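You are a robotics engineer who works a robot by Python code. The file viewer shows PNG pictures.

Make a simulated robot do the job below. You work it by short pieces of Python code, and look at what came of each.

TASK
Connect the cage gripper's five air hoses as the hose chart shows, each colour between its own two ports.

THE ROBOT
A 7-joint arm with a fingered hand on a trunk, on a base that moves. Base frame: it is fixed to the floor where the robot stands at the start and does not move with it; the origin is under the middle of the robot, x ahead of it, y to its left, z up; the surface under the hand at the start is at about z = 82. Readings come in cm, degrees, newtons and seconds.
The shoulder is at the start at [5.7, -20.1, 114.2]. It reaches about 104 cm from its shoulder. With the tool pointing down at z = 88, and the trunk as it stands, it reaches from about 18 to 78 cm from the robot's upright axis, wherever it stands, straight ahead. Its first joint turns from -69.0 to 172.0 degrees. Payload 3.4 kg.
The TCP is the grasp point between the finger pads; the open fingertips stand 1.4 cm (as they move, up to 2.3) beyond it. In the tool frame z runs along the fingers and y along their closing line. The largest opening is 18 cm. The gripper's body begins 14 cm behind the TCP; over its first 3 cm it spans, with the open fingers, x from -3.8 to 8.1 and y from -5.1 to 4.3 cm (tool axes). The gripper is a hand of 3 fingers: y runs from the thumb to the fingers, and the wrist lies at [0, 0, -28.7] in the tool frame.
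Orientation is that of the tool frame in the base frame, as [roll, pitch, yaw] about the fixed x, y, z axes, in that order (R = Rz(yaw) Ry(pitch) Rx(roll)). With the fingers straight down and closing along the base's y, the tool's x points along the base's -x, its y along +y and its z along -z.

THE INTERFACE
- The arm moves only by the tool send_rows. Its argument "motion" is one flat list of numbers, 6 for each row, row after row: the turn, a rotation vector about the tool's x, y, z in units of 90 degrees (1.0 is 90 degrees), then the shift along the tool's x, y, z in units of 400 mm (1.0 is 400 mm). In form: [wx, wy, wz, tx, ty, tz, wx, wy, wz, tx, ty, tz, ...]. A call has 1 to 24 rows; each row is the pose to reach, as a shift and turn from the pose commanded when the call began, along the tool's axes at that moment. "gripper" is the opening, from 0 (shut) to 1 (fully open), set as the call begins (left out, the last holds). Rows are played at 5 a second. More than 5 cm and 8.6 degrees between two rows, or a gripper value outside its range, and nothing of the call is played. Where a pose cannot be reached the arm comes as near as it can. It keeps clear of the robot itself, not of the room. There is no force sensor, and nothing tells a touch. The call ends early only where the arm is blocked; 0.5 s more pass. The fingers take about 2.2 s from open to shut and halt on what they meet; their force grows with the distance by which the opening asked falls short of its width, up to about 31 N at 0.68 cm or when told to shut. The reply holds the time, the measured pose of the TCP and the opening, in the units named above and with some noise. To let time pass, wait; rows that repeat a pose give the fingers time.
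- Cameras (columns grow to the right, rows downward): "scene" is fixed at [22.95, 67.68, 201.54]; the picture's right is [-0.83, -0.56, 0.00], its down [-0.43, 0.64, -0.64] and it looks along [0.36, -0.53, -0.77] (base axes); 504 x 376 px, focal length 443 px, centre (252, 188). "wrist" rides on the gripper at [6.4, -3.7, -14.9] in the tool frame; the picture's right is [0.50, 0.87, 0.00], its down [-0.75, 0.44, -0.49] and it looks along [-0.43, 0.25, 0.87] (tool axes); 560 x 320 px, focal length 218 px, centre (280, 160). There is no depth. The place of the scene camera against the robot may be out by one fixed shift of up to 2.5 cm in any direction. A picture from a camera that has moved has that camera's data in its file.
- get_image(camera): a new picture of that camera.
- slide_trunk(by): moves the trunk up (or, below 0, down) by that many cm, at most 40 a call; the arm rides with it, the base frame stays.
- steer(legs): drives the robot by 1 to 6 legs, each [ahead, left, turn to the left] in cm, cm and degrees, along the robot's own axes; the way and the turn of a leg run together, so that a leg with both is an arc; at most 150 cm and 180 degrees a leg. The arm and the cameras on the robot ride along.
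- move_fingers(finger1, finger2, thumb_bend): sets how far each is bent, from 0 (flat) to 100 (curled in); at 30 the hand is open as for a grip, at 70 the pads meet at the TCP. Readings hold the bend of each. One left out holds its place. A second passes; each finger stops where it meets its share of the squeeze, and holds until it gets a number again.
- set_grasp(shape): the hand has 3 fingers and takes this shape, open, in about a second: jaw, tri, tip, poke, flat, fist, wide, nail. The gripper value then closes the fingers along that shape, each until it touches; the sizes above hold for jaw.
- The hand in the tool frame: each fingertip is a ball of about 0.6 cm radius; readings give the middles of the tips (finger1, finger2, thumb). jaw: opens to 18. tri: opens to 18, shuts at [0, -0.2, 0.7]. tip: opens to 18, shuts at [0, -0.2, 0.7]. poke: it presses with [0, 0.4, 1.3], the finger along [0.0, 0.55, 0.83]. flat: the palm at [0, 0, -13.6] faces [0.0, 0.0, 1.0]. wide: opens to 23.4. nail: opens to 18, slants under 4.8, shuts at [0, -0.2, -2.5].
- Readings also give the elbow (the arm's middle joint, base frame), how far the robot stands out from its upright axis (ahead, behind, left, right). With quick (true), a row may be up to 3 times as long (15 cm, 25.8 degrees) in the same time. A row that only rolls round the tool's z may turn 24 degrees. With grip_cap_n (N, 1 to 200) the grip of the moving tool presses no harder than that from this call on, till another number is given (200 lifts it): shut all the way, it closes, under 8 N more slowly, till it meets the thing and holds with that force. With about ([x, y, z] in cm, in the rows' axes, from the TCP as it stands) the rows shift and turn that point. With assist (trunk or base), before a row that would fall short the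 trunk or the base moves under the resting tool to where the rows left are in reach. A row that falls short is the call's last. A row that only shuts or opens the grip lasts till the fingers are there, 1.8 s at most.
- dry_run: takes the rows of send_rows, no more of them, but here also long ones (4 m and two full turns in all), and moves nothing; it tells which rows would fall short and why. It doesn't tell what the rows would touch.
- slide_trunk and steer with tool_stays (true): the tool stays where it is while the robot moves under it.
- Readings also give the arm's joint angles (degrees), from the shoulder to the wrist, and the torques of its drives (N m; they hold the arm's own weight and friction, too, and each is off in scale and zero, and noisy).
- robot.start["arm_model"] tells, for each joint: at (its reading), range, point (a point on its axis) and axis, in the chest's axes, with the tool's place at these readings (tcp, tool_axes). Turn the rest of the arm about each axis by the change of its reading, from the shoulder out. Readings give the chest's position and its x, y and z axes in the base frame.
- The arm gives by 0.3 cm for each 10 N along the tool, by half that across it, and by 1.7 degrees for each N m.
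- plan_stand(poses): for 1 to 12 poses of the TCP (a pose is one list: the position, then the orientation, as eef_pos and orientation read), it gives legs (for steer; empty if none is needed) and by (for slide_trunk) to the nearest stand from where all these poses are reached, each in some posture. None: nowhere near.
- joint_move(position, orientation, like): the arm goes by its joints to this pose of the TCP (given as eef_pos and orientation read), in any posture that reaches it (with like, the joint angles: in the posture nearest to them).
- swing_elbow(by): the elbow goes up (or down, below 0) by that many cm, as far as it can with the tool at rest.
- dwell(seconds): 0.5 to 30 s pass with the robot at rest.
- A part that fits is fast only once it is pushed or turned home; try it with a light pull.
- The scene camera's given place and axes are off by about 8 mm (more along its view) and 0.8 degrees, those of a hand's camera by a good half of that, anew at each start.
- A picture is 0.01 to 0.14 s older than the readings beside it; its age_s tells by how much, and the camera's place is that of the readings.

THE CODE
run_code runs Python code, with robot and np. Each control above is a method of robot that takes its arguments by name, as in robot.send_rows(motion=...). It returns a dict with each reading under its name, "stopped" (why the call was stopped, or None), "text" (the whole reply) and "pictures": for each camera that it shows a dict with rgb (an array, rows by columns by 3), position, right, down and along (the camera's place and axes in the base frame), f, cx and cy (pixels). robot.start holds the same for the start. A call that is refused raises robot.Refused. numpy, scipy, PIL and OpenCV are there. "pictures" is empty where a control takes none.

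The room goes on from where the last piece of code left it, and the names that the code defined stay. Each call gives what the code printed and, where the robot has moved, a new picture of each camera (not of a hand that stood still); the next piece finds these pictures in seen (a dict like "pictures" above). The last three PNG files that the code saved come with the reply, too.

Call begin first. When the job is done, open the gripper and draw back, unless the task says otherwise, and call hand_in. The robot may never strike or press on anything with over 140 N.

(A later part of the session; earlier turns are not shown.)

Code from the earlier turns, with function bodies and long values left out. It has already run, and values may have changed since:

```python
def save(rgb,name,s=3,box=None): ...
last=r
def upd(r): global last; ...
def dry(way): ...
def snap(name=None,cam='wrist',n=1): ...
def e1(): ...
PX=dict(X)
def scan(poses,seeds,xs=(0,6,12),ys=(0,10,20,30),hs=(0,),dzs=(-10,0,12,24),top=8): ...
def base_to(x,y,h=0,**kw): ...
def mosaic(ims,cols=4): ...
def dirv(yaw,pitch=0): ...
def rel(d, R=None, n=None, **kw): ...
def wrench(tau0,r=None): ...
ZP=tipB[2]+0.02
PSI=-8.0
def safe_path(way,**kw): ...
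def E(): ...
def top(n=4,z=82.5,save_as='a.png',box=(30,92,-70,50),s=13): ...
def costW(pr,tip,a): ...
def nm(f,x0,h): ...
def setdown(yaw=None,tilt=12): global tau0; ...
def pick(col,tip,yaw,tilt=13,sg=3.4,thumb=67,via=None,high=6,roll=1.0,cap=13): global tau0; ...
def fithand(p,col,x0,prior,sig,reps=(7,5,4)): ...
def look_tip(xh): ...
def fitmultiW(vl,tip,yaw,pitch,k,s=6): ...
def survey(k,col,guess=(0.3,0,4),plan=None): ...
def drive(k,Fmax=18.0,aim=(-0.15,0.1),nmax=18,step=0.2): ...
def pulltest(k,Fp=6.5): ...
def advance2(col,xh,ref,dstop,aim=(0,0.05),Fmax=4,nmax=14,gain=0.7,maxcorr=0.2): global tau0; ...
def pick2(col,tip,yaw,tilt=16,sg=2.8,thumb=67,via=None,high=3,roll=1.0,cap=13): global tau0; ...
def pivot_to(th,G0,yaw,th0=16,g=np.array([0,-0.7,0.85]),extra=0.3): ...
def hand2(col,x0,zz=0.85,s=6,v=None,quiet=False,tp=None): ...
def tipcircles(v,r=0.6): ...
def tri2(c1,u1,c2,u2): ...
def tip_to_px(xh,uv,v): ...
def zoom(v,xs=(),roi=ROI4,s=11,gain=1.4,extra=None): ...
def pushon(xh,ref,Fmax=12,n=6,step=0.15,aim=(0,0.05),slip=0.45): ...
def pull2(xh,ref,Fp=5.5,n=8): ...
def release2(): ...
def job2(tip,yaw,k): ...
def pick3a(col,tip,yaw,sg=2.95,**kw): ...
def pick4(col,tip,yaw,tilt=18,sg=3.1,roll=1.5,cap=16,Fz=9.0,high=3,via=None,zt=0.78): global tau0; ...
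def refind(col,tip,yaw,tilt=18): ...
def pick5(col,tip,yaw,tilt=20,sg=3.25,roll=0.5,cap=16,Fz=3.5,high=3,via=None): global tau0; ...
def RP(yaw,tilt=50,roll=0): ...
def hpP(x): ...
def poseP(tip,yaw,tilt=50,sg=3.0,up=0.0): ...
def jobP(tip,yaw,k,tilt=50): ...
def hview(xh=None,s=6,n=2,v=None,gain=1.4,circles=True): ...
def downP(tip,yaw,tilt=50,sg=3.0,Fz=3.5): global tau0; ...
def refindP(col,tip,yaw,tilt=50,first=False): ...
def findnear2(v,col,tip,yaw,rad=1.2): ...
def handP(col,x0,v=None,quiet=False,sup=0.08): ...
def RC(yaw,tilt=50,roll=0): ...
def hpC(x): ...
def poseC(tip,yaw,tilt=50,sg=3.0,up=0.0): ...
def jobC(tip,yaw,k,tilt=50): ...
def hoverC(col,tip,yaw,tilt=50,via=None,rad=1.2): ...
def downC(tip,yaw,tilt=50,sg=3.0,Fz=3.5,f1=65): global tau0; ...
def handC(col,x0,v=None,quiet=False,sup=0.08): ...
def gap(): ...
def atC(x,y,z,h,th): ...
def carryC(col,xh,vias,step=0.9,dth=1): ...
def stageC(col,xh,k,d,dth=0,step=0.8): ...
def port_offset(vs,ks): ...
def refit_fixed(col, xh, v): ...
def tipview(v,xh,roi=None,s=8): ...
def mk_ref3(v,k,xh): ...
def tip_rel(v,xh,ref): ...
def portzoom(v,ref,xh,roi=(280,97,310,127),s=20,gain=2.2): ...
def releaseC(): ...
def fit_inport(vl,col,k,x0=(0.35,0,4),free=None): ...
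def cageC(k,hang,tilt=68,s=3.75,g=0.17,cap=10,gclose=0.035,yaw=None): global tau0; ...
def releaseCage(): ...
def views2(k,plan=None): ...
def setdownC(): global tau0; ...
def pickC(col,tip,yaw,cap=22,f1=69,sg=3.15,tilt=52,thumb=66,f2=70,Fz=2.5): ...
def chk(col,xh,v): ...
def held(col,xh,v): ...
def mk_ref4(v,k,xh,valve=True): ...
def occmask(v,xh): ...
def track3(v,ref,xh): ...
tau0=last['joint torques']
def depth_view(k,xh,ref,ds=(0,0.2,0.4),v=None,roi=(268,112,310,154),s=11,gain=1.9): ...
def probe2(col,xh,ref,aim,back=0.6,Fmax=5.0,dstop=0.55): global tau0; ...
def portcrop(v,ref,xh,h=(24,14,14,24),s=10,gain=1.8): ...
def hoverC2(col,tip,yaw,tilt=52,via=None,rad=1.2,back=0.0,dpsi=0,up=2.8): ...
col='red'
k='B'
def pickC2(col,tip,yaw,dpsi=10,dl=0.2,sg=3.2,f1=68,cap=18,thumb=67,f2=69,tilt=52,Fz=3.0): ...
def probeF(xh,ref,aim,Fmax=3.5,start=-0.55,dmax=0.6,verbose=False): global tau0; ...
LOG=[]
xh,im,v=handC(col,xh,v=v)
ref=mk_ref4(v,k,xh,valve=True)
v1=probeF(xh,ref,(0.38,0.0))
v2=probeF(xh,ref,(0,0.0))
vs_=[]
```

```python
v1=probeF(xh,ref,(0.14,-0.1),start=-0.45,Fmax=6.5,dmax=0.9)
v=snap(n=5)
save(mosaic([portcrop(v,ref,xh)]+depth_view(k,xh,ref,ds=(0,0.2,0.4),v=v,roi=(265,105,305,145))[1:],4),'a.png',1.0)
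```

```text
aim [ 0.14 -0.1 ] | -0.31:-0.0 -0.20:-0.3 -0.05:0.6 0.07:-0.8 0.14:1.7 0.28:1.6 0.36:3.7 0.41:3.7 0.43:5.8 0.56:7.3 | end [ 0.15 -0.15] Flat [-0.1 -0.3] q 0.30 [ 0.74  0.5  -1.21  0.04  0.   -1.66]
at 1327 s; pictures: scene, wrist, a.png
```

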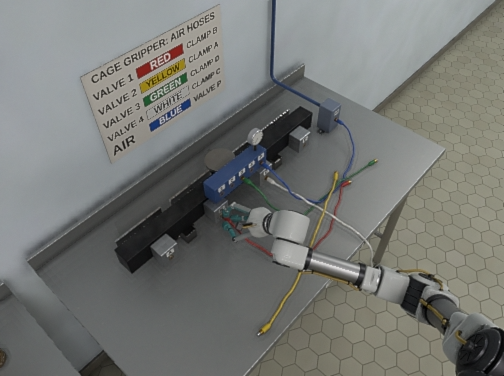

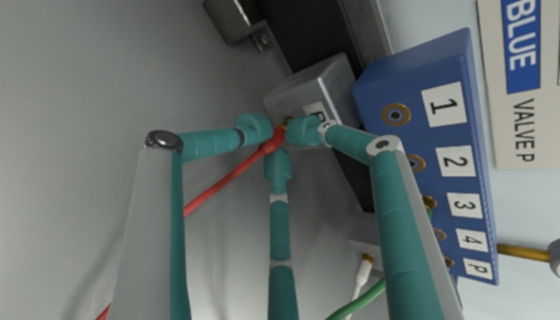

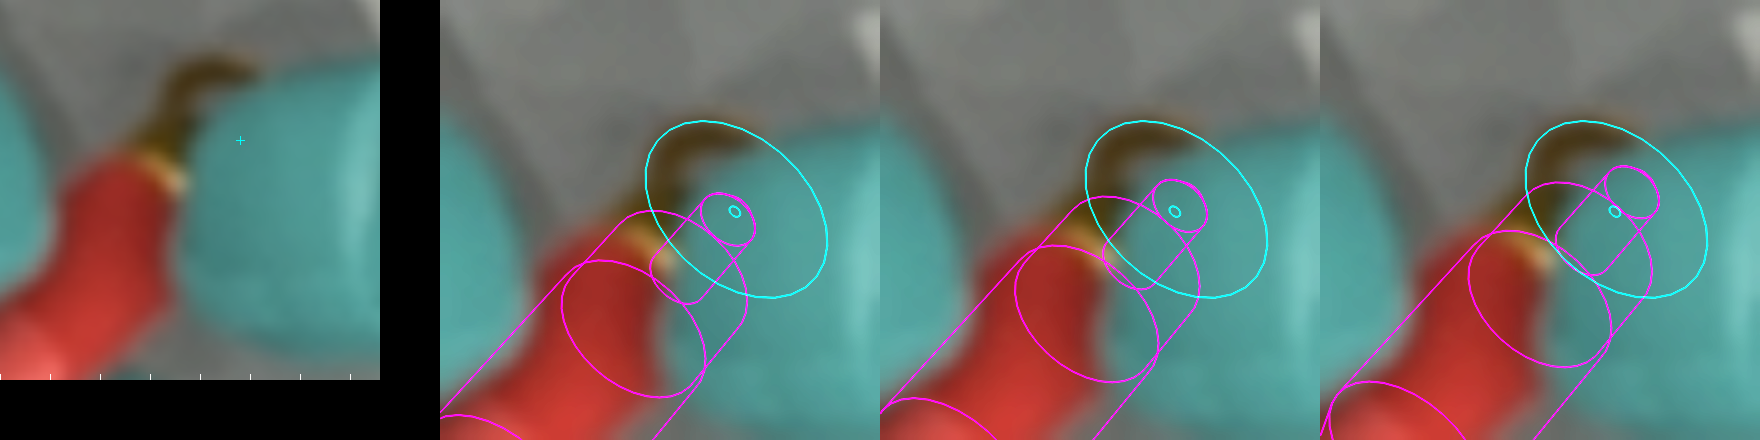

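```python
def pushF(xh,ref,aim,Fmax=11,n=6,step=0.12,slip=0.3):
    ims=[];t0=np.array(last['fingertips']);aim=np.array(aim)
    d,w,q=tip_rel(snap(n=2),xh,ref)
    for i in range(n):
        e=aim-d[1:];c=np.clip(0.5*e,-0.08,0.08);c[np.abs(e)<0.05]=0
        rel(E().T@np.r_[step,c])
        v=snap(n=3);d,w,q=tip_rel(v,xh,ref);F=E()@wrench(tau0);LOG.append(v)
        print(d,F.round(1),np.array(last['fingertips']).ravel(),'gap %.2f'%gap());ims.append(portcrop(v,ref,xh))
        if F[0]<-Fmax or np.abs(np.array(last['fingertips'])-t0).max()>slip: break
    return ims
ims=pushF(xh,ref,(0.12,-0.1),Fmax=11,n=4)
save(mosaic(ims,4),'a.png',1.0)
```

```text
[ 0.68  0.18 -0.08] [-9.4 -0.3  0.1] [ 0.74  0.5   0.63 -1.29 -0.02  0.69  0.   -1.66  0.63] gap 2.09
[ 0.76  0.12 -0.08] [-8.4  0.8 -0.6] [ 0.74  0.5   0.63 -1.29 -0.02  0.69  0.   -1.66  0.63] gap 2.09
[ 0.84  0.1  -0.07] [-9.7 -0.4 -0.1] [ 0.74  0.5   0.63 -1.36  0.04  0.75  0.   -1.66  0.63] gap 2.18
[ 0.95  0.05 -0.06] [-10.8  -0.1   0. ] [ 0.74  0.5   0.63 -1.36 -0.15  0.73  0.   -1.66  0.63] gap 2.03
at 1329 s; pictures: scene, wrist, a.png
```

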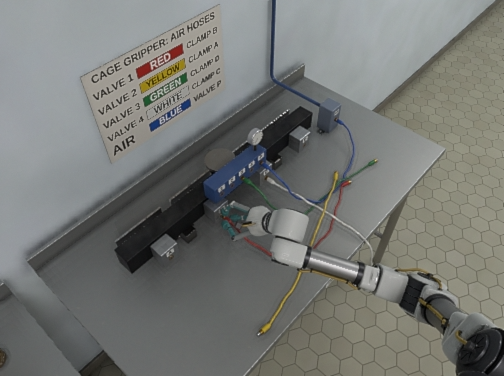

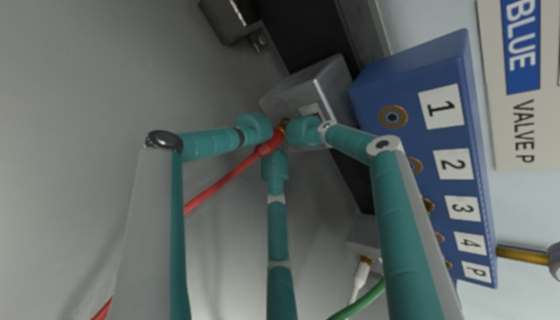

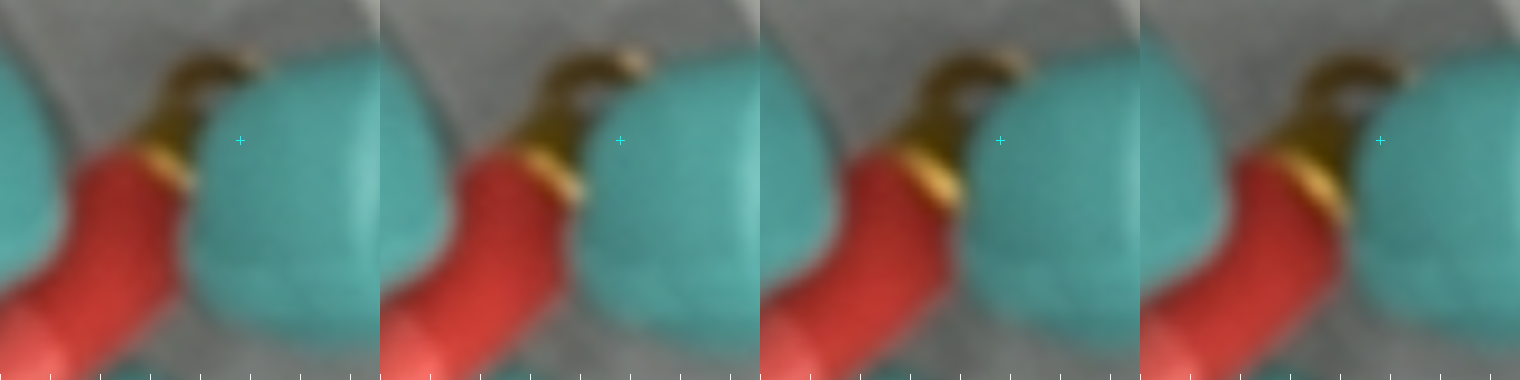

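```python
rel(-0.15*e1());releaseC()
upd(robot.send_rows(motion=[0]*6,gripper=0.24))
hv=views2(k);hang,ims=fit_inport(hv,col,k,free=['1','2']);print(hang)
save(mosaic(ims,2),'a.png',1.3)
```

```text
[74.91, 4.22, 88.65] [69.0, 63.0, 63.0] [[0.76, 0.49, 0.69], [-2.04, 0.98, 0.66], [-0.04, -2.17, 0.7]] 1.27 F [ 3.35 -0.3  -1.52]
numpy/_core/_methods.py:222: RuntimeWarning: Degrees of freedom <= 0 for slice
  ret = _var(a, axis=axis, dtype=dtype, out=out, ddof=ddof,
numpy/_core/_methods.py:180: RuntimeWarning: invalid value encountered in divide
  arrmean = um.true_divide(arrmean, div, out=arrmean,
numpy/_core/_methods.py:214: RuntimeWarning: invalid value encountered in scalar divide
  ret = ret.dtype.type(ret / rcount)
depth 0.43 yaw -2.8 pitch 2.9 port offset [0. 0. 0.]
[ 77.7    4.21  87.43 -10.81   2.9 ]
at 1336 s; pictures: scene, wrist, a.png
```

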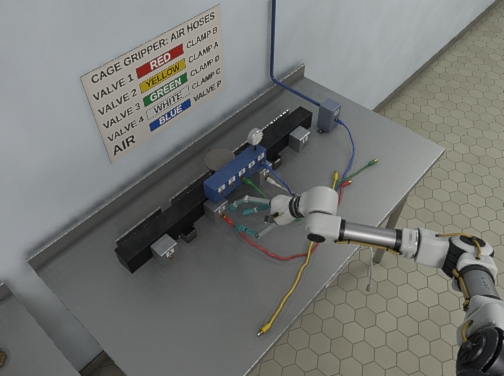

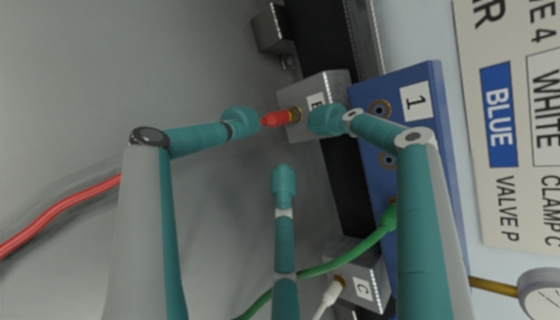

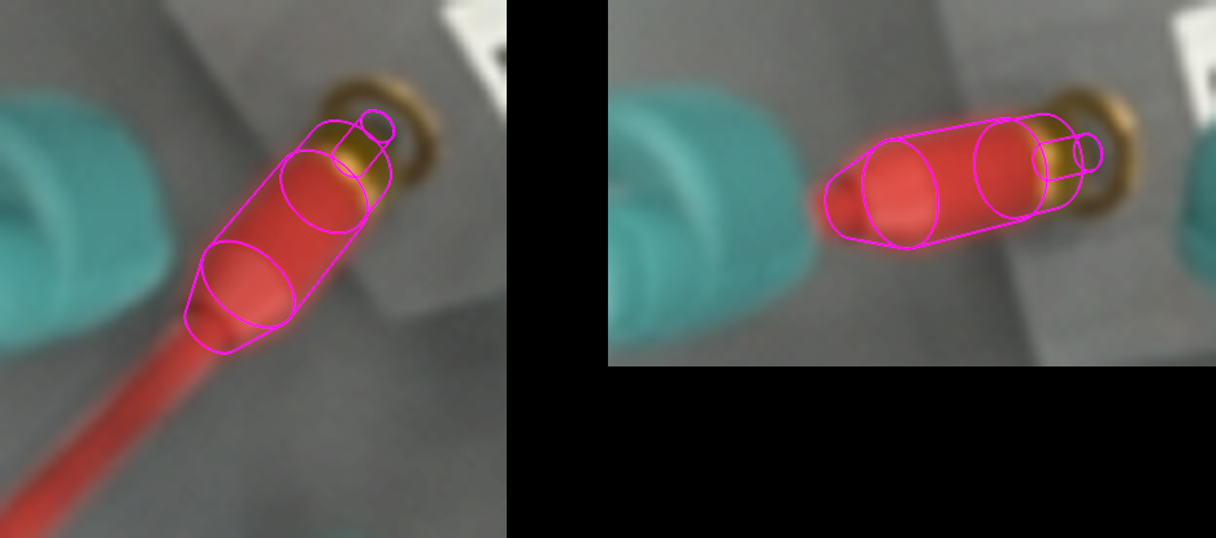

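```python
ims=cageC(k,hang)
save(mosaic(ims,3),'a.png',1.0)
```

```text
[ 0.06 -0.08  0.03]
 [73.33, 4.87, 87.7] [69.0, 68.0, 67.0] [[0.78, 0.48, 0.67], [-0.88, 0.59, 0.6], [0.06, -1.1, 0.56]] 1.42 F [-2.01  0.38  0.63]
at 1346 s; pictures: scene, wrist, a.png
```

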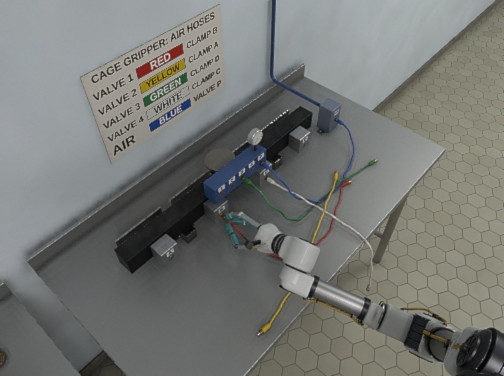

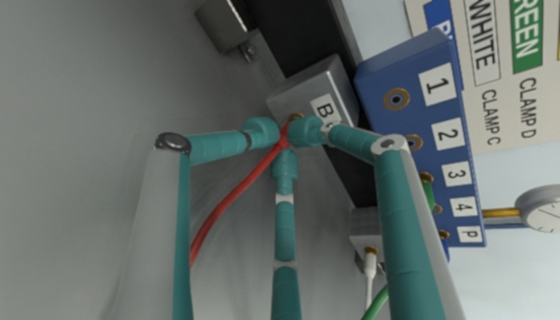

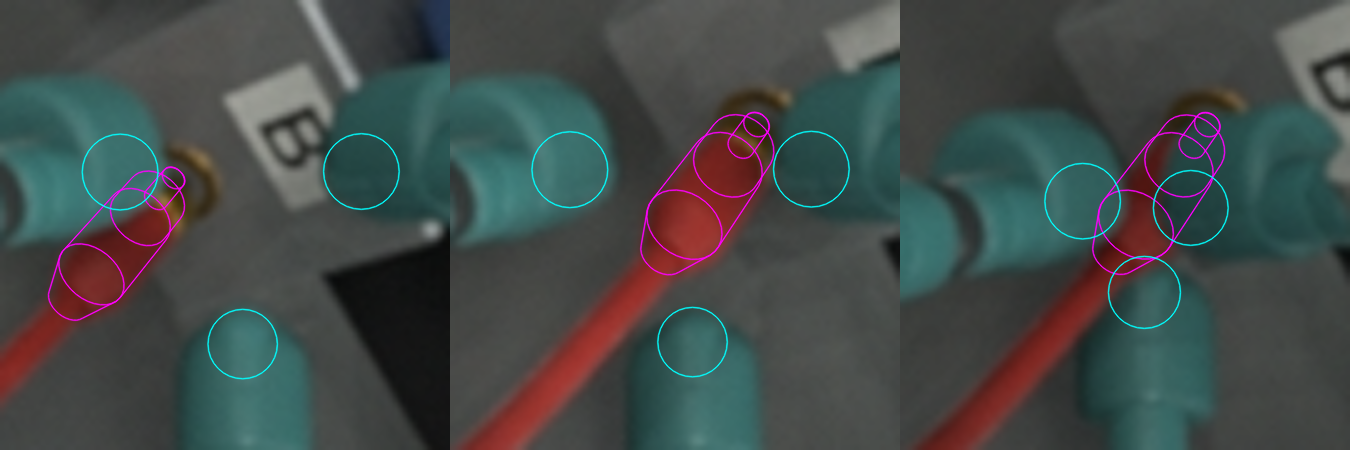

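```python
ims=drive(k,aim=(-0.15,0.15))
save(mosaic(ims,6),'a.png',1.2)
```

```text
centre [-3.46  0.11 -0.19] r 1.00 F [-2.   0.1  0.6] [ 0.78  0.48  0.67 -0.88  0.59  0.6   0.06 -1.1   0.56]
centre [-3.41  0.02 -0.01] r 0.99 F [ 1.4  1.6 -1.4] [ 0.78  0.48  0.67 -0.93  0.51  0.56  0.06 -1.1   0.56]
centre [-3.44 -0.16  0.08] r 1.00 F [-7.9  1.6  0.1] [ 0.8   0.46  0.56 -0.93  0.51  0.56  0.06 -1.1   0.56]
centre [-3.41 -0.11  0.01] r 0.98 F [-13.6   1.3   0.7] [ 0.66  0.45  0.59 -0.93  0.51  0.56  0.06 -1.1   0.56]
centre [-3.33 -0.23  0.11] r 0.98 F [-13.6   1.9  -0.6] [ 0.66  0.45  0.59 -0.93  0.51  0.56  0.06 -1.1   0.56]
centre [-3.18 -0.19  0.1 ] r 1.02 F [-16.4   1.9  -0.2] [ 0.66  0.45  0.59 -1.04  0.5   0.57  0.06 -1.14  0.61]
centre [-2.87 -0.14  0.09] r 1.02 F [-14.    1.2  -0.6] [ 0.66  0.45  0.59 -1.04  0.5   0.57  0.06 -1.14  0.61]
centre [-2.86 -0.14  0.09] r 1.02 F [-16.7   1.    0.2] [ 0.66  0.45  0.59 -1.04  0.5   0.57  0.06 -1.14  0.61]
centre [-2.69 -0.16  0.17] r 0.99 F [-22.2   1.7   0.3] [ 0.66  0.45  0.59 -1.    0.4   0.6   0.06 -1.14  0.61]
at 1350 s; pictures: scene, wrist, a.png
```

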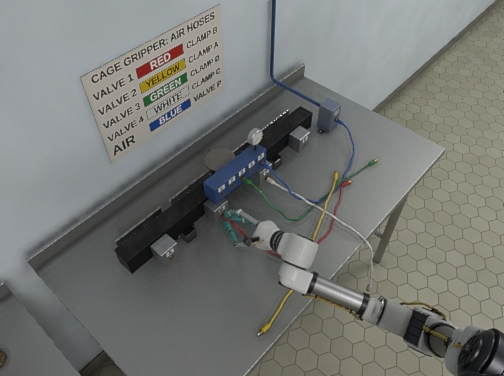

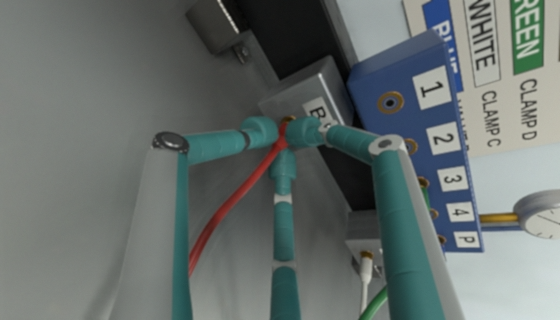

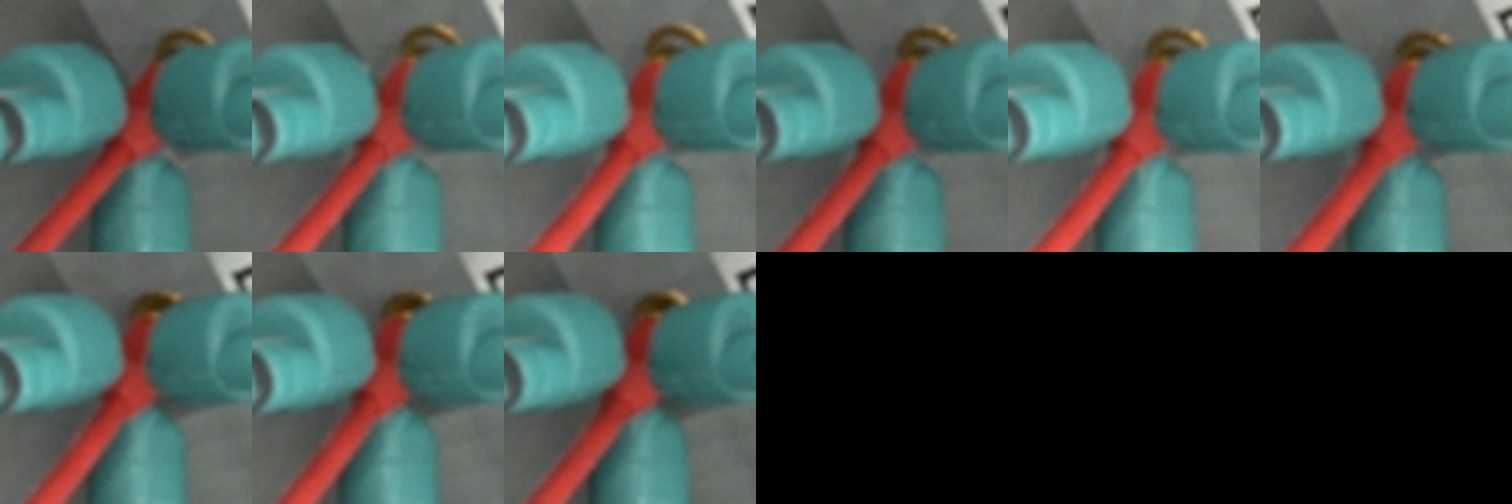

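```python
pulltest(k);releaseCage()
hv=views2(k);hang,ims=fit_inport(hv,col,k,(0.8,0,2));print(hang)
save(mosaic(ims,2),'b.png',1.2)
safe_path([(PX[k]+E().T@np.array([-14,8,20]),RC(PSI,50))],step=2.5)
top()
```

```text
pull [-2.84 -0.07  0.07] F [-4.5  0.8 -2.1]
pull [-2.85 -0.06  0.08] F [-2.8  1.7 -2. ]
pull [-2.91 -0.16  0.1 ] F [ 2.6  2.4 -2.1]
pull [-3.03 -0.07  0.29] F [ 5.3  1.4 -1.6]
pull [-3.42 -0.15  0.05] F [-1.9  1.9  2.6]
pull [-3.47 -0.1   0.13] F [2.5 1.4 1.6]
depth 1.10 yaw 2.0 pitch 5.5 port offset [0. 0. 0.]
[78.37  4.18 87.52 -5.98  5.48]
at 1364 s; pictures: scene, wrist, b.png, a.png
```

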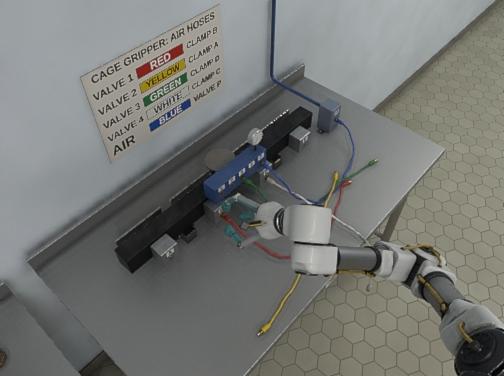

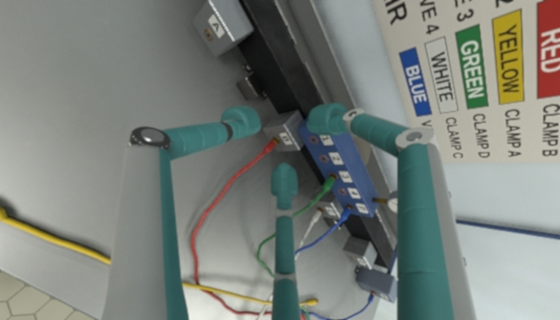

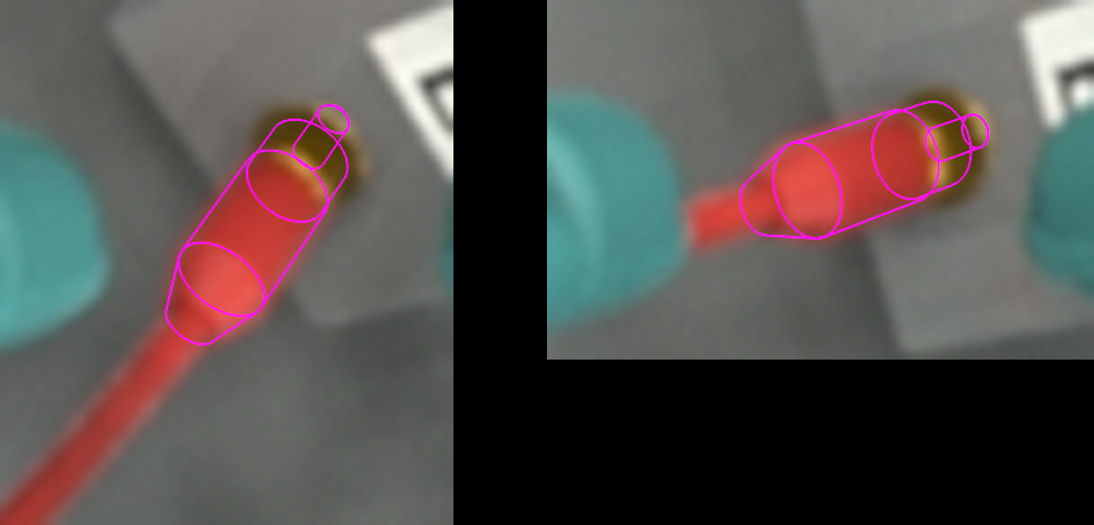

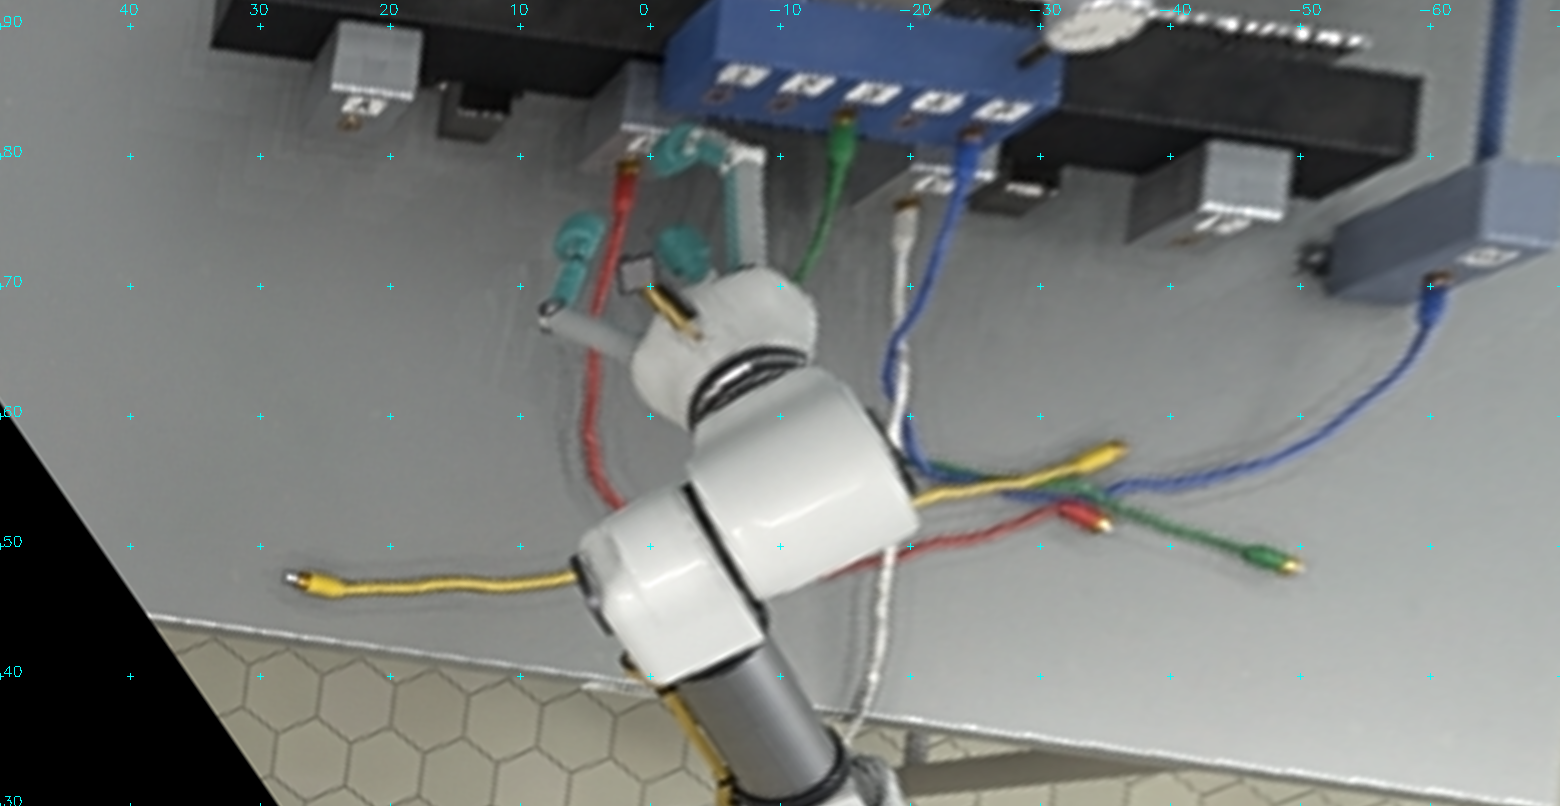

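```python
col='yellow';k='A'
tip=np.array([47.6,28.0,ZP]);yaw=79
print(last['joint angles'],last['robot x, y, heading'],last['trunk travel left (down, up)'])
job=jobC(tip,yaw,k,52)+[(PX[k]-4*e1(),RC(PSI,68))]
res=scan(job,[last['joint angles'],[43,49,-38,75,107,-77,-19]],xs=(0,5),ys=(40,46,56,66),dzs=(-8,0,8),top=10)
```

```text
[32.7, 45.9, -24.6, 130.3, 24.5, -93.5, 108.0] [-0.09, 46.44, -0.1] [-36.9, 17.4]
29 (5, 66, 0, 0) [-10.26  62.74  10.67  91.9  115.22 -83.04 -26.37] [  6.29  21.56  -3.6   99.92  -0.8  -37.61  84.47] [  7.78  11.64 108.9 ] [14.39 32.13 90.79]
28 (0, 66, 0, 0) [  6.2   62.52  -3.26  83.94 114.5  -83.84 -26.48] [ 14.13  22.35  -7.73  90.63  -1.24 -35.51  86.75] [  7.84  12.05 108.68] [14.13 31.85 92.07]
28 (0, 66, 0, 0) [  6.26  62.72  -3.56  83.92 114.74 -83.64 -26.58] [ 14.13  22.36  -7.74  90.63  -1.25 -35.51  86.76] [  7.85  12.   108.79] [14.13 31.84 92.07]
28 (0, 66, 0, -8) [  3.36  69.39   2.39  90.65 120.55 -84.3  -20.02] [ 17.27  30.28 -11.87  99.45   2.62 -45.7   92.24] [  6.82  10.05 104.97] [15.35 27.25 86.82]
27 (0, 66, 0, -8) [  3.22  68.04   3.95  90.79 119.16 -85.54 -19.29] [ 17.27  30.26 -11.85  99.45   2.62 -45.71  92.22] [  6.81  10.34 104.2 ] [15.35 27.26 86.81]
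26 (0, 56, 0, 0) [  0.98  59.42  -2.89 100.69 108.82 -74.72 -14.42] [ 14.28  14.43 -13.3   92.87 -15.22 -40.05  94.38] [  6.21   3.06 106.53] [14.54 27.2  90.42]
26 (0, 56, 0, 0) [  1.2   60.34  -3.91 100.64 109.67 -73.79 -14.76] [ 14.28  14.45 -13.32  92.87 -15.23 -40.05  94.41] [  6.28   2.78 107.03] [14.54 27.19 90.42]
25 (0, 46, 0, 8) [  5.67  54.29 -20.8  103.28 100.35 -60.85 -11.47] [ 13.38   3.59 -16.51  78.64 -38.73 -30.95 110.29] [  7.88  -4.48 111.17] [14.16 24.58 97.24]
25 (0, 46, 0, 8) [  4.42  52.36 -18.04 103.34  98.55 -63.01 -11.07] [ 13.38   3.57 -16.49  78.64 -38.73 -30.94 110.25] [  7.47  -3.76 110.18] [14.16 24.59 97.24]
25 (0, 40, 0, 8) [ 10.6   54.56 -31.51 108.37  95.73 -53.    -3.71] [ 14.94   1.72 -22.71  75.96 -46.35 -34.76 119.5 ] [  9.63 -10.28 111.33] [15.06 20.16 97.49]
at 1364 s; pictures: none, as the robot has not moved
```

```python
base_to(0,60);print(last['robot x, y, heading'],last['eef_pos'],last['stopped'])
p,R=poseC(tip,yaw,52,up=14)
via=[(np.array([56,27,104.]),RC(35,52)),(p,R)]
print(dry(via))
tip,yaw=hoverC2(col,tip,yaw,via=via,back=1.0,rad=1.5)
print(last['joint angles'])
```

```text
[0.51, 59.42, -0.1] [64.52, 25.84, 107.1] None
every row is in reach
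fingertips at the last pose, as now bent (base frame): [[47.4, 28.1, 99.7], [49.3, 25.1, 96.5], [44.6, 26.0, 96.4]]
off target [46.86 22.51 90.86] [46.84 24.09 91.12]
plug [47.78 28.17 82.7  79.83  0.21] score 0.32 from guess [0.18 0.17 0.  ]
[0.6, 55.8, 7.9, 99.2, 106.0, -86.0, -13.1]
at 1374 s; pictures: scene, wrist, b.png
```

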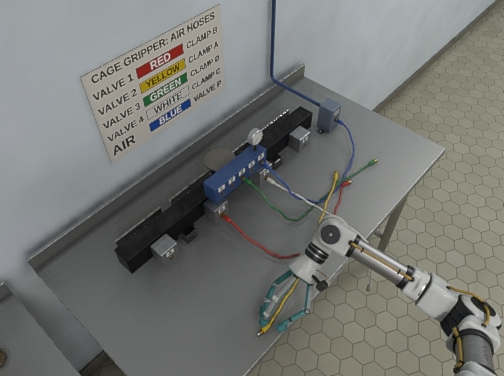

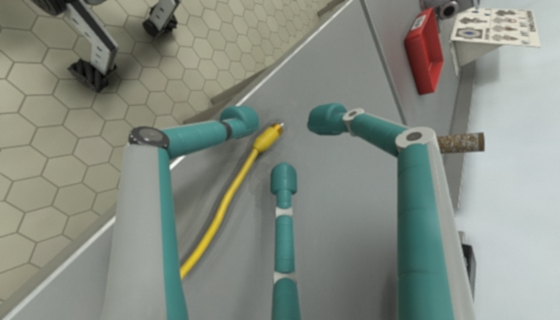

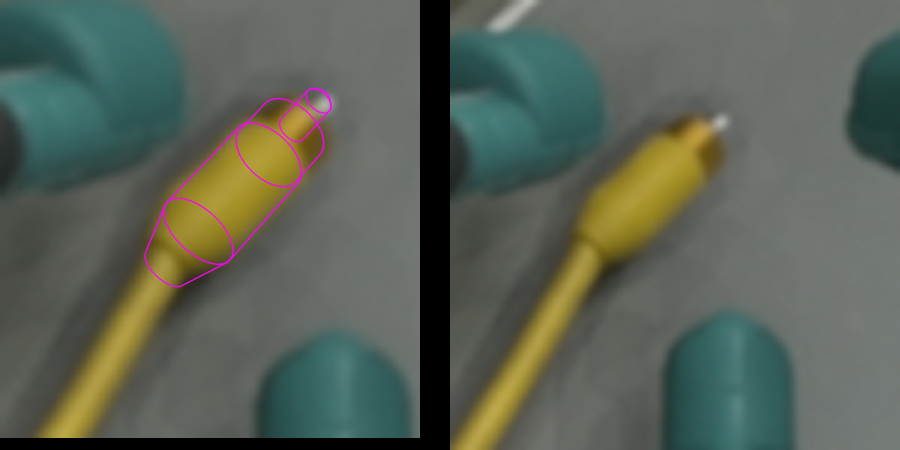

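```python
xh=pickC2(col,tip,yaw,dpsi=0,dl=0.0,f1=69,sg=3.15)
```

```text
tips z [84.03 82.59 82.72] F [-0.5 -0.1  3.1] off (fwd,left) [-0.08 -0.01] [[0.78, 0.46, 0.78], [-1.62, 0.85, 0.71], [-0.01, -1.69, 0.65]]
 [47.36, 24.89, 83.95] [69.0, 69.0, 64.0] [[0.78, 0.46, 0.78], [-0.73, 0.17, 0.76], [0.05, -1.79, 0.67]] 0.81 F [2.53 1.74 3.  ]
 [47.18, 24.76, 84.38] [69.0, 68.0, 70.0] [[0.78, 0.46, 0.78], [-0.68, 0.95, 0.7], [-0.05, -0.73, 0.76]] 0.0 F [ 1.3   1.78 -1.26]
 [47.39, 24.97, 85.3] [69.0, 69.0, 67.0] [[0.78, 0.46, 0.78], [-0.85, 0.31, 0.75], [0.06, -1.3, 0.78]] 0.39 F [ 1.21  1.49 -1.11]
hand [ 0.73 -0.5   2.8   6.83 60.68  2.3 ] (mid 0.23 0.04) res 0.093 | world tip [46.79 27.98 83.31] yaw 86.6 pitch -8.5
gap 1.85 [0.006, 0.008]
at 1388 s; pictures: scene, wrist, a.png
```

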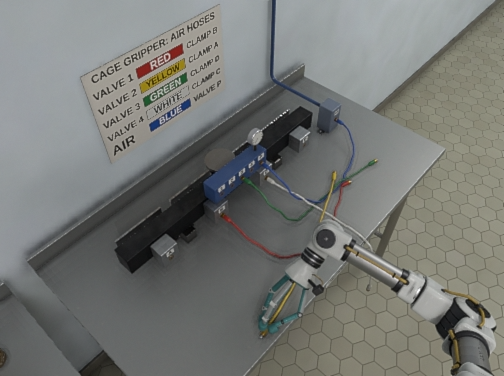

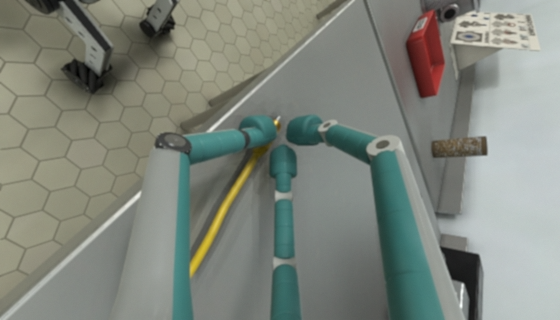

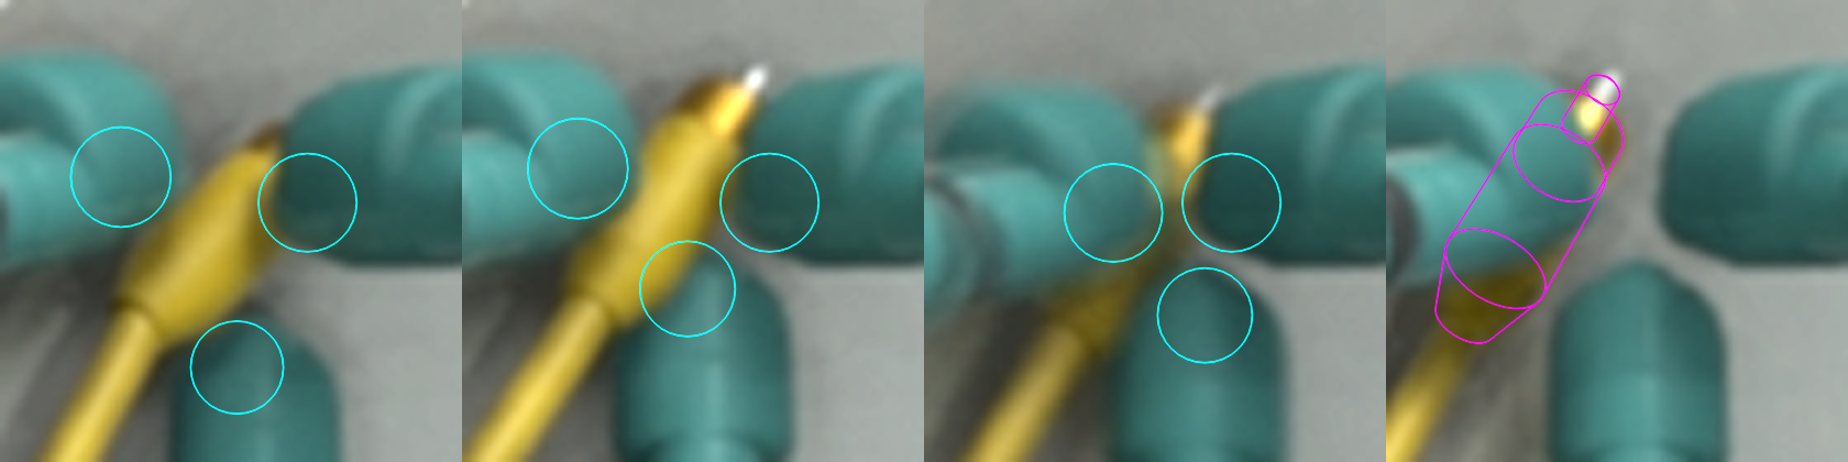

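```python
def repick(col,tip,yaw,**kw):
    upd(robot.move_fingers(finger2=63,thumb_bend=63));rel(-1.0*dirv(yaw)+[0,0,1.5],step=0.7)
    tip,yaw=hoverC2(col,tip,yaw,back=1.0,rad=1.5)
    return tip,yaw,pickC2(col,tip,yaw,**kw)
tip,yaw,xh=repick(col,tip,yaw,dpsi=-4,dl=-0.05,f1=69,sg=3.15,f2=68,thumb=68)
```

```text
plug [46.87 28.56 82.7  91.17  0.02] score 0.25 from guess [-0.92  0.39 -0.  ]
tips z [83.87 82.55 82.58] F [-0.4  1.1  3.3] off (fwd,left) [ 0.13 -0.1 ] [[0.75, 0.42, 0.81], [-1.54, 0.89, 0.7], [0.0, -1.8, 0.67]]
 [46.96, 25.42, 83.86] [69.0, 68.0, 65.0] [[0.75, 0.42, 0.81], [-0.97, 0.45, 0.71], [0.02, -1.5, 0.71]] 0.61 F [0.86 1.13 2.06]
 [47.09, 25.17, 84.31] [69.0, 68.0, 65.0] [[0.75, 0.42, 0.81], [-1.12, 0.33, 0.7], [0.02, -1.5, 0.71]] 0.6 F [ 0.9   0.83 -1.48]
 [46.96, 25.26, 85.2] [69.0, 68.0, 65.0] [[0.75, 0.42, 0.81], [-1.12, 0.33, 0.7], [0.02, -1.5, 0.71]] 0.6 F [ 1.96  0.81 -1.07]
hand [ 0.18 -0.02  2.95 -1.66 53.04 -2.55] (mid 0.23 -0.05) res 0.104 | world tip [46.47 28.37 84.03] yaw 94.0 pitch -1.3
gap 2.16 [0.005, 0.004]
at 1410 s; pictures: scene, wrist, b.png, a.png
```

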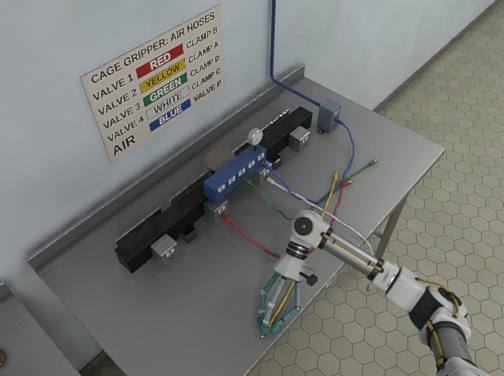

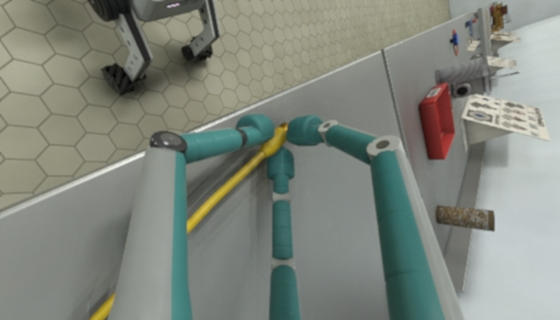

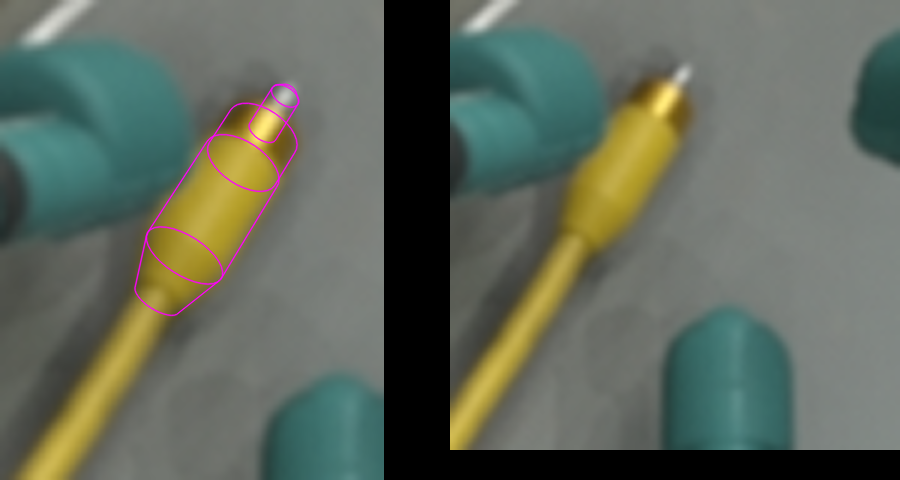

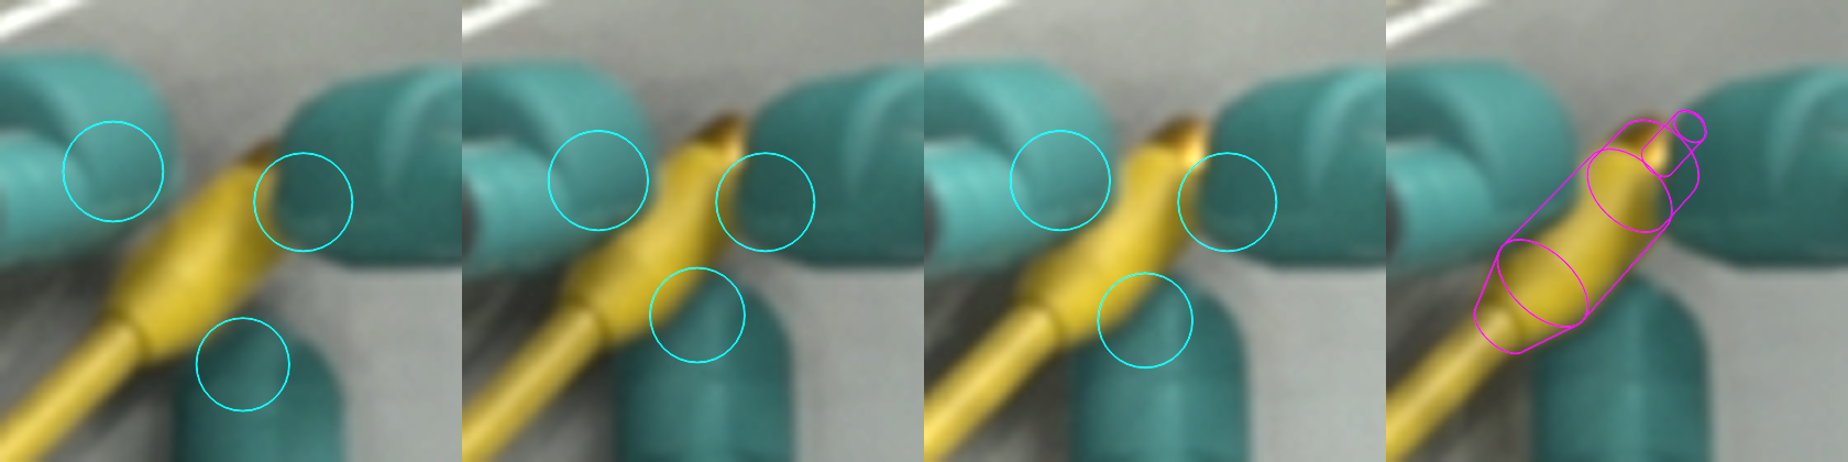

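```python
xh=carryC(col,xh,[(50,29,84.8,75),(56,32,85.2,48),(63,32.5,85.8,22),(69,29.5,86.6,3),(73,26.5,87.4,-8)],dth=-1)
v=snap(n=4);chk(col,xh,v)
```

```text
[50.12, 28.82, 85.71] [[0.75, 0.42, 0.81], [-1.11, 0.28, 0.75], [0.02, -1.5, 0.71]] gap 2.11
hand [ 0.18 -0.06  3.01 -1.61 53.69 -1.28] (mid 0.26 -0.08) res 0.100 | world tip [50.63 32.03 84.51] yaw 74.9 pitch -1.6
[55.75, 31.89, 86.2] [[0.75, 0.42, 0.81], [-1.11, 0.28, 0.75], [0.02, -1.5, 0.71]] gap 2.11
hand [ 0.21 -0.08  2.99  0.1  52.52  2.85] (mid 0.26 -0.08) res 0.101 | world tip [57.56 34.51 85.13] yaw 49.8 pitch 0.4
[62.75, 32.51, 86.75] [[0.75, 0.42, 0.81], [-1.19, 0.16, 0.83], [0.02, -1.42, 0.67]] gap 2.00
hand [ 0.26 -0.18  2.88  1.94 50.55  9.08] (mid 0.25 -0.13) res 0.101 | world tip [65.42 33.99 85.57] yaw 23.7 pitch 1.1
[68.91, 29.38, 87.68] [[0.75, 0.42, 0.81], [-1.19, 0.16, 0.83], [0.02, -1.42, 0.67]] gap 2.00
hand [ 0.28 -0.17  2.84  2.18 49.21 10.15] (mid 0.25 -0.12) res 0.097 | world tip [71.73 29.88 86.47] yaw 3.0 pitch 0.3
[72.86, 26.53, 88.28] [[0.75, 0.42, 0.81], [-1.19, 0.16, 0.83], [0.02, -1.42, 0.67]] gap 2.00
hand [ 0.3  -0.18  2.85  2.46 48.03  8.92] (mid 0.25 -0.12) res 0.096 | world tip [75.76 26.46 87.07] yaw -7.8 pitch 0.5
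at 1422 s; pictures: scene, wrist, a.png
```

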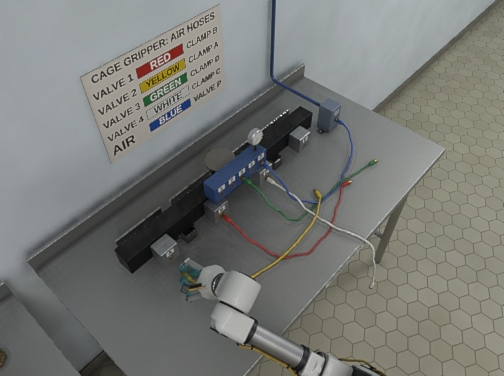

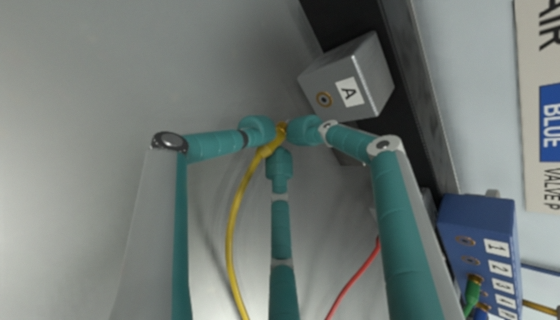

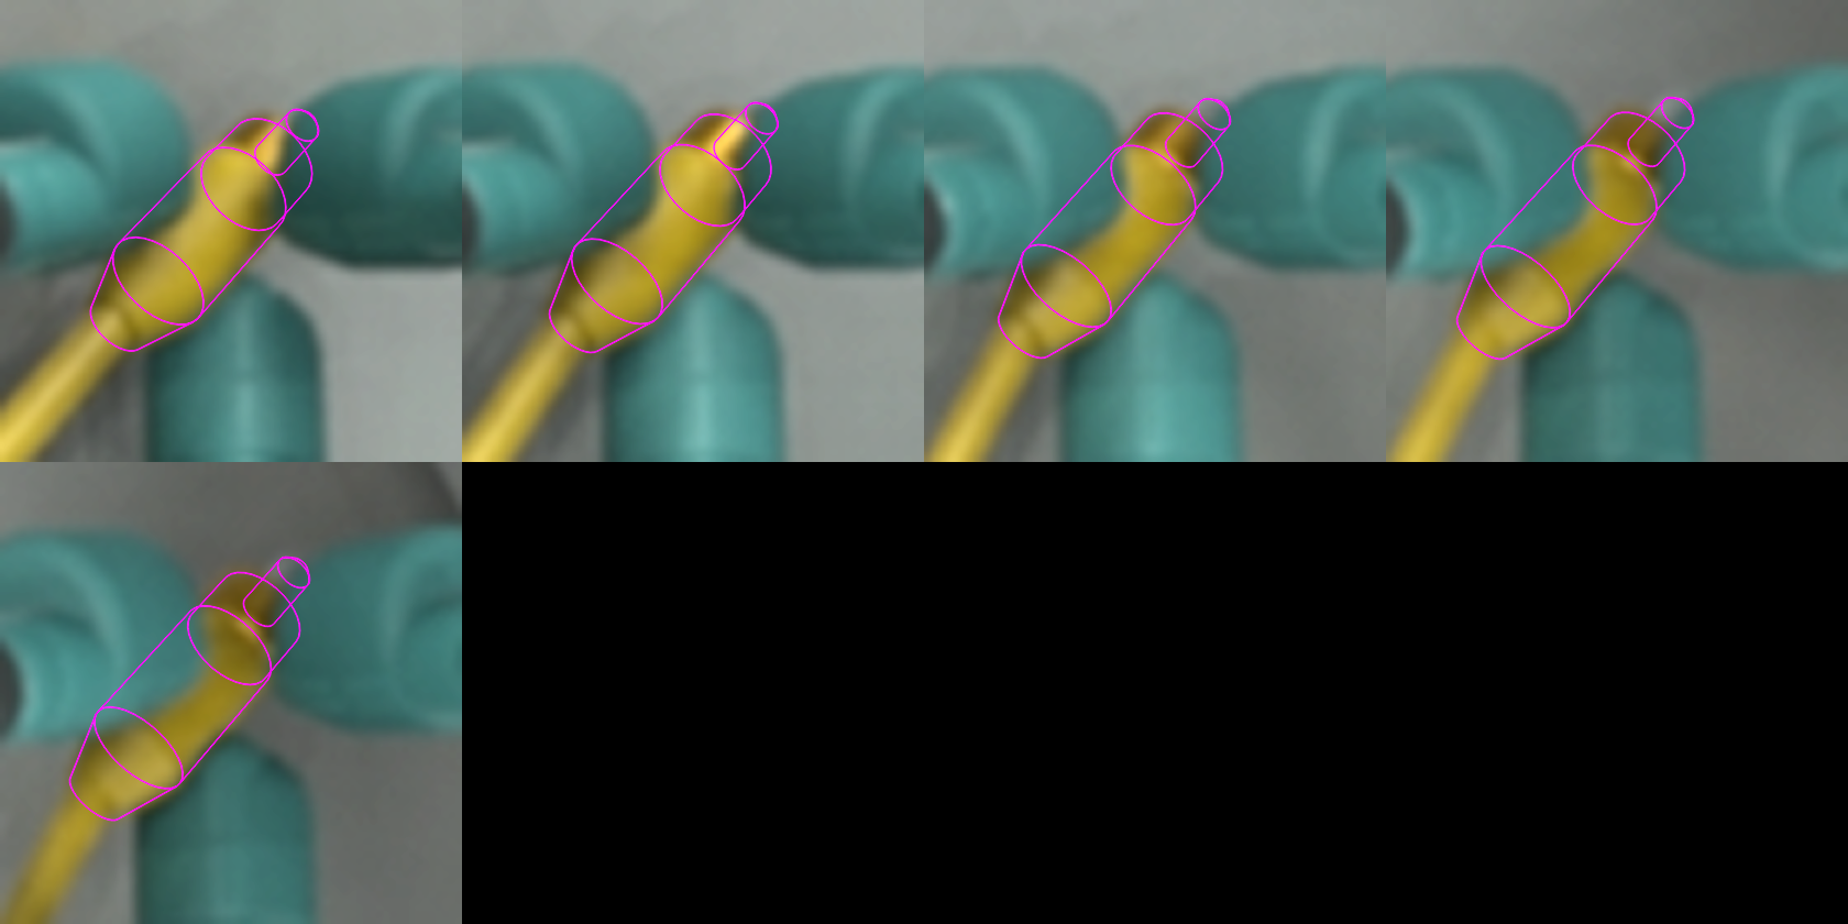

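```python
xh,im,v=stageC(col,xh,k,2.8,dth=0)
v=snap(n=6);xh,im,v=handC(col,xh,v=v)
ref=mk_ref4(v,k,xh,valve=False);print(tip_rel(v,xh,ref))
LOG=[]
v2=probeF(xh,ref,(0.05,-0.03),Fmax=3.2,dmax=0.7)
save(mosaic([portcrop(v2,ref,xh),hview(xh,v=v2,circles=False),im],3),'a.png',1.2)
```

```text
[74.27, 25.47, 88.69] [[0.75, 0.42, 0.81], [-0.95, 0.55, 0.69], [0.04, -1.11, 0.64]] gap 1.93
hand [ 0.02  0.15  2.87  4.5  49.05  0.14] (mid 0.01 0.15) res 0.011 | world tip [77.22 25.26 87.68] yaw -5.7 pitch -1.2
hand [ 0.02  0.15  2.89  4.02 49.88  0.27] (mid 0.01 0.15) res 0.011 | world tip [77.22 25.24 87.63] yaw -6.2 pitch -2.0
port offset [ 0.02 -0.02  0.03] px 0.00 ['A']
(array([-2.97,  0.09,  0.04]), array([ 1.  ,  0.03, -0.04]), np.float64(0.0))
aim [ 0.05 -0.03] | -0.58:-0.0 -0.37:-0.0 -0.32:0.4 -0.23:0.5 -0.10:0.5 0.14:0.6 0.25:0.7 0.44:-2.7 0.66:-0.6 0.84:1.3 | end [ 0.04 -0.09] Flat [-0.8  0.3] q 0.76 [ 0.75  0.42 -0.92  0.59  0.04 -1.11]
at 1434 s; pictures: scene, wrist, a.png
```

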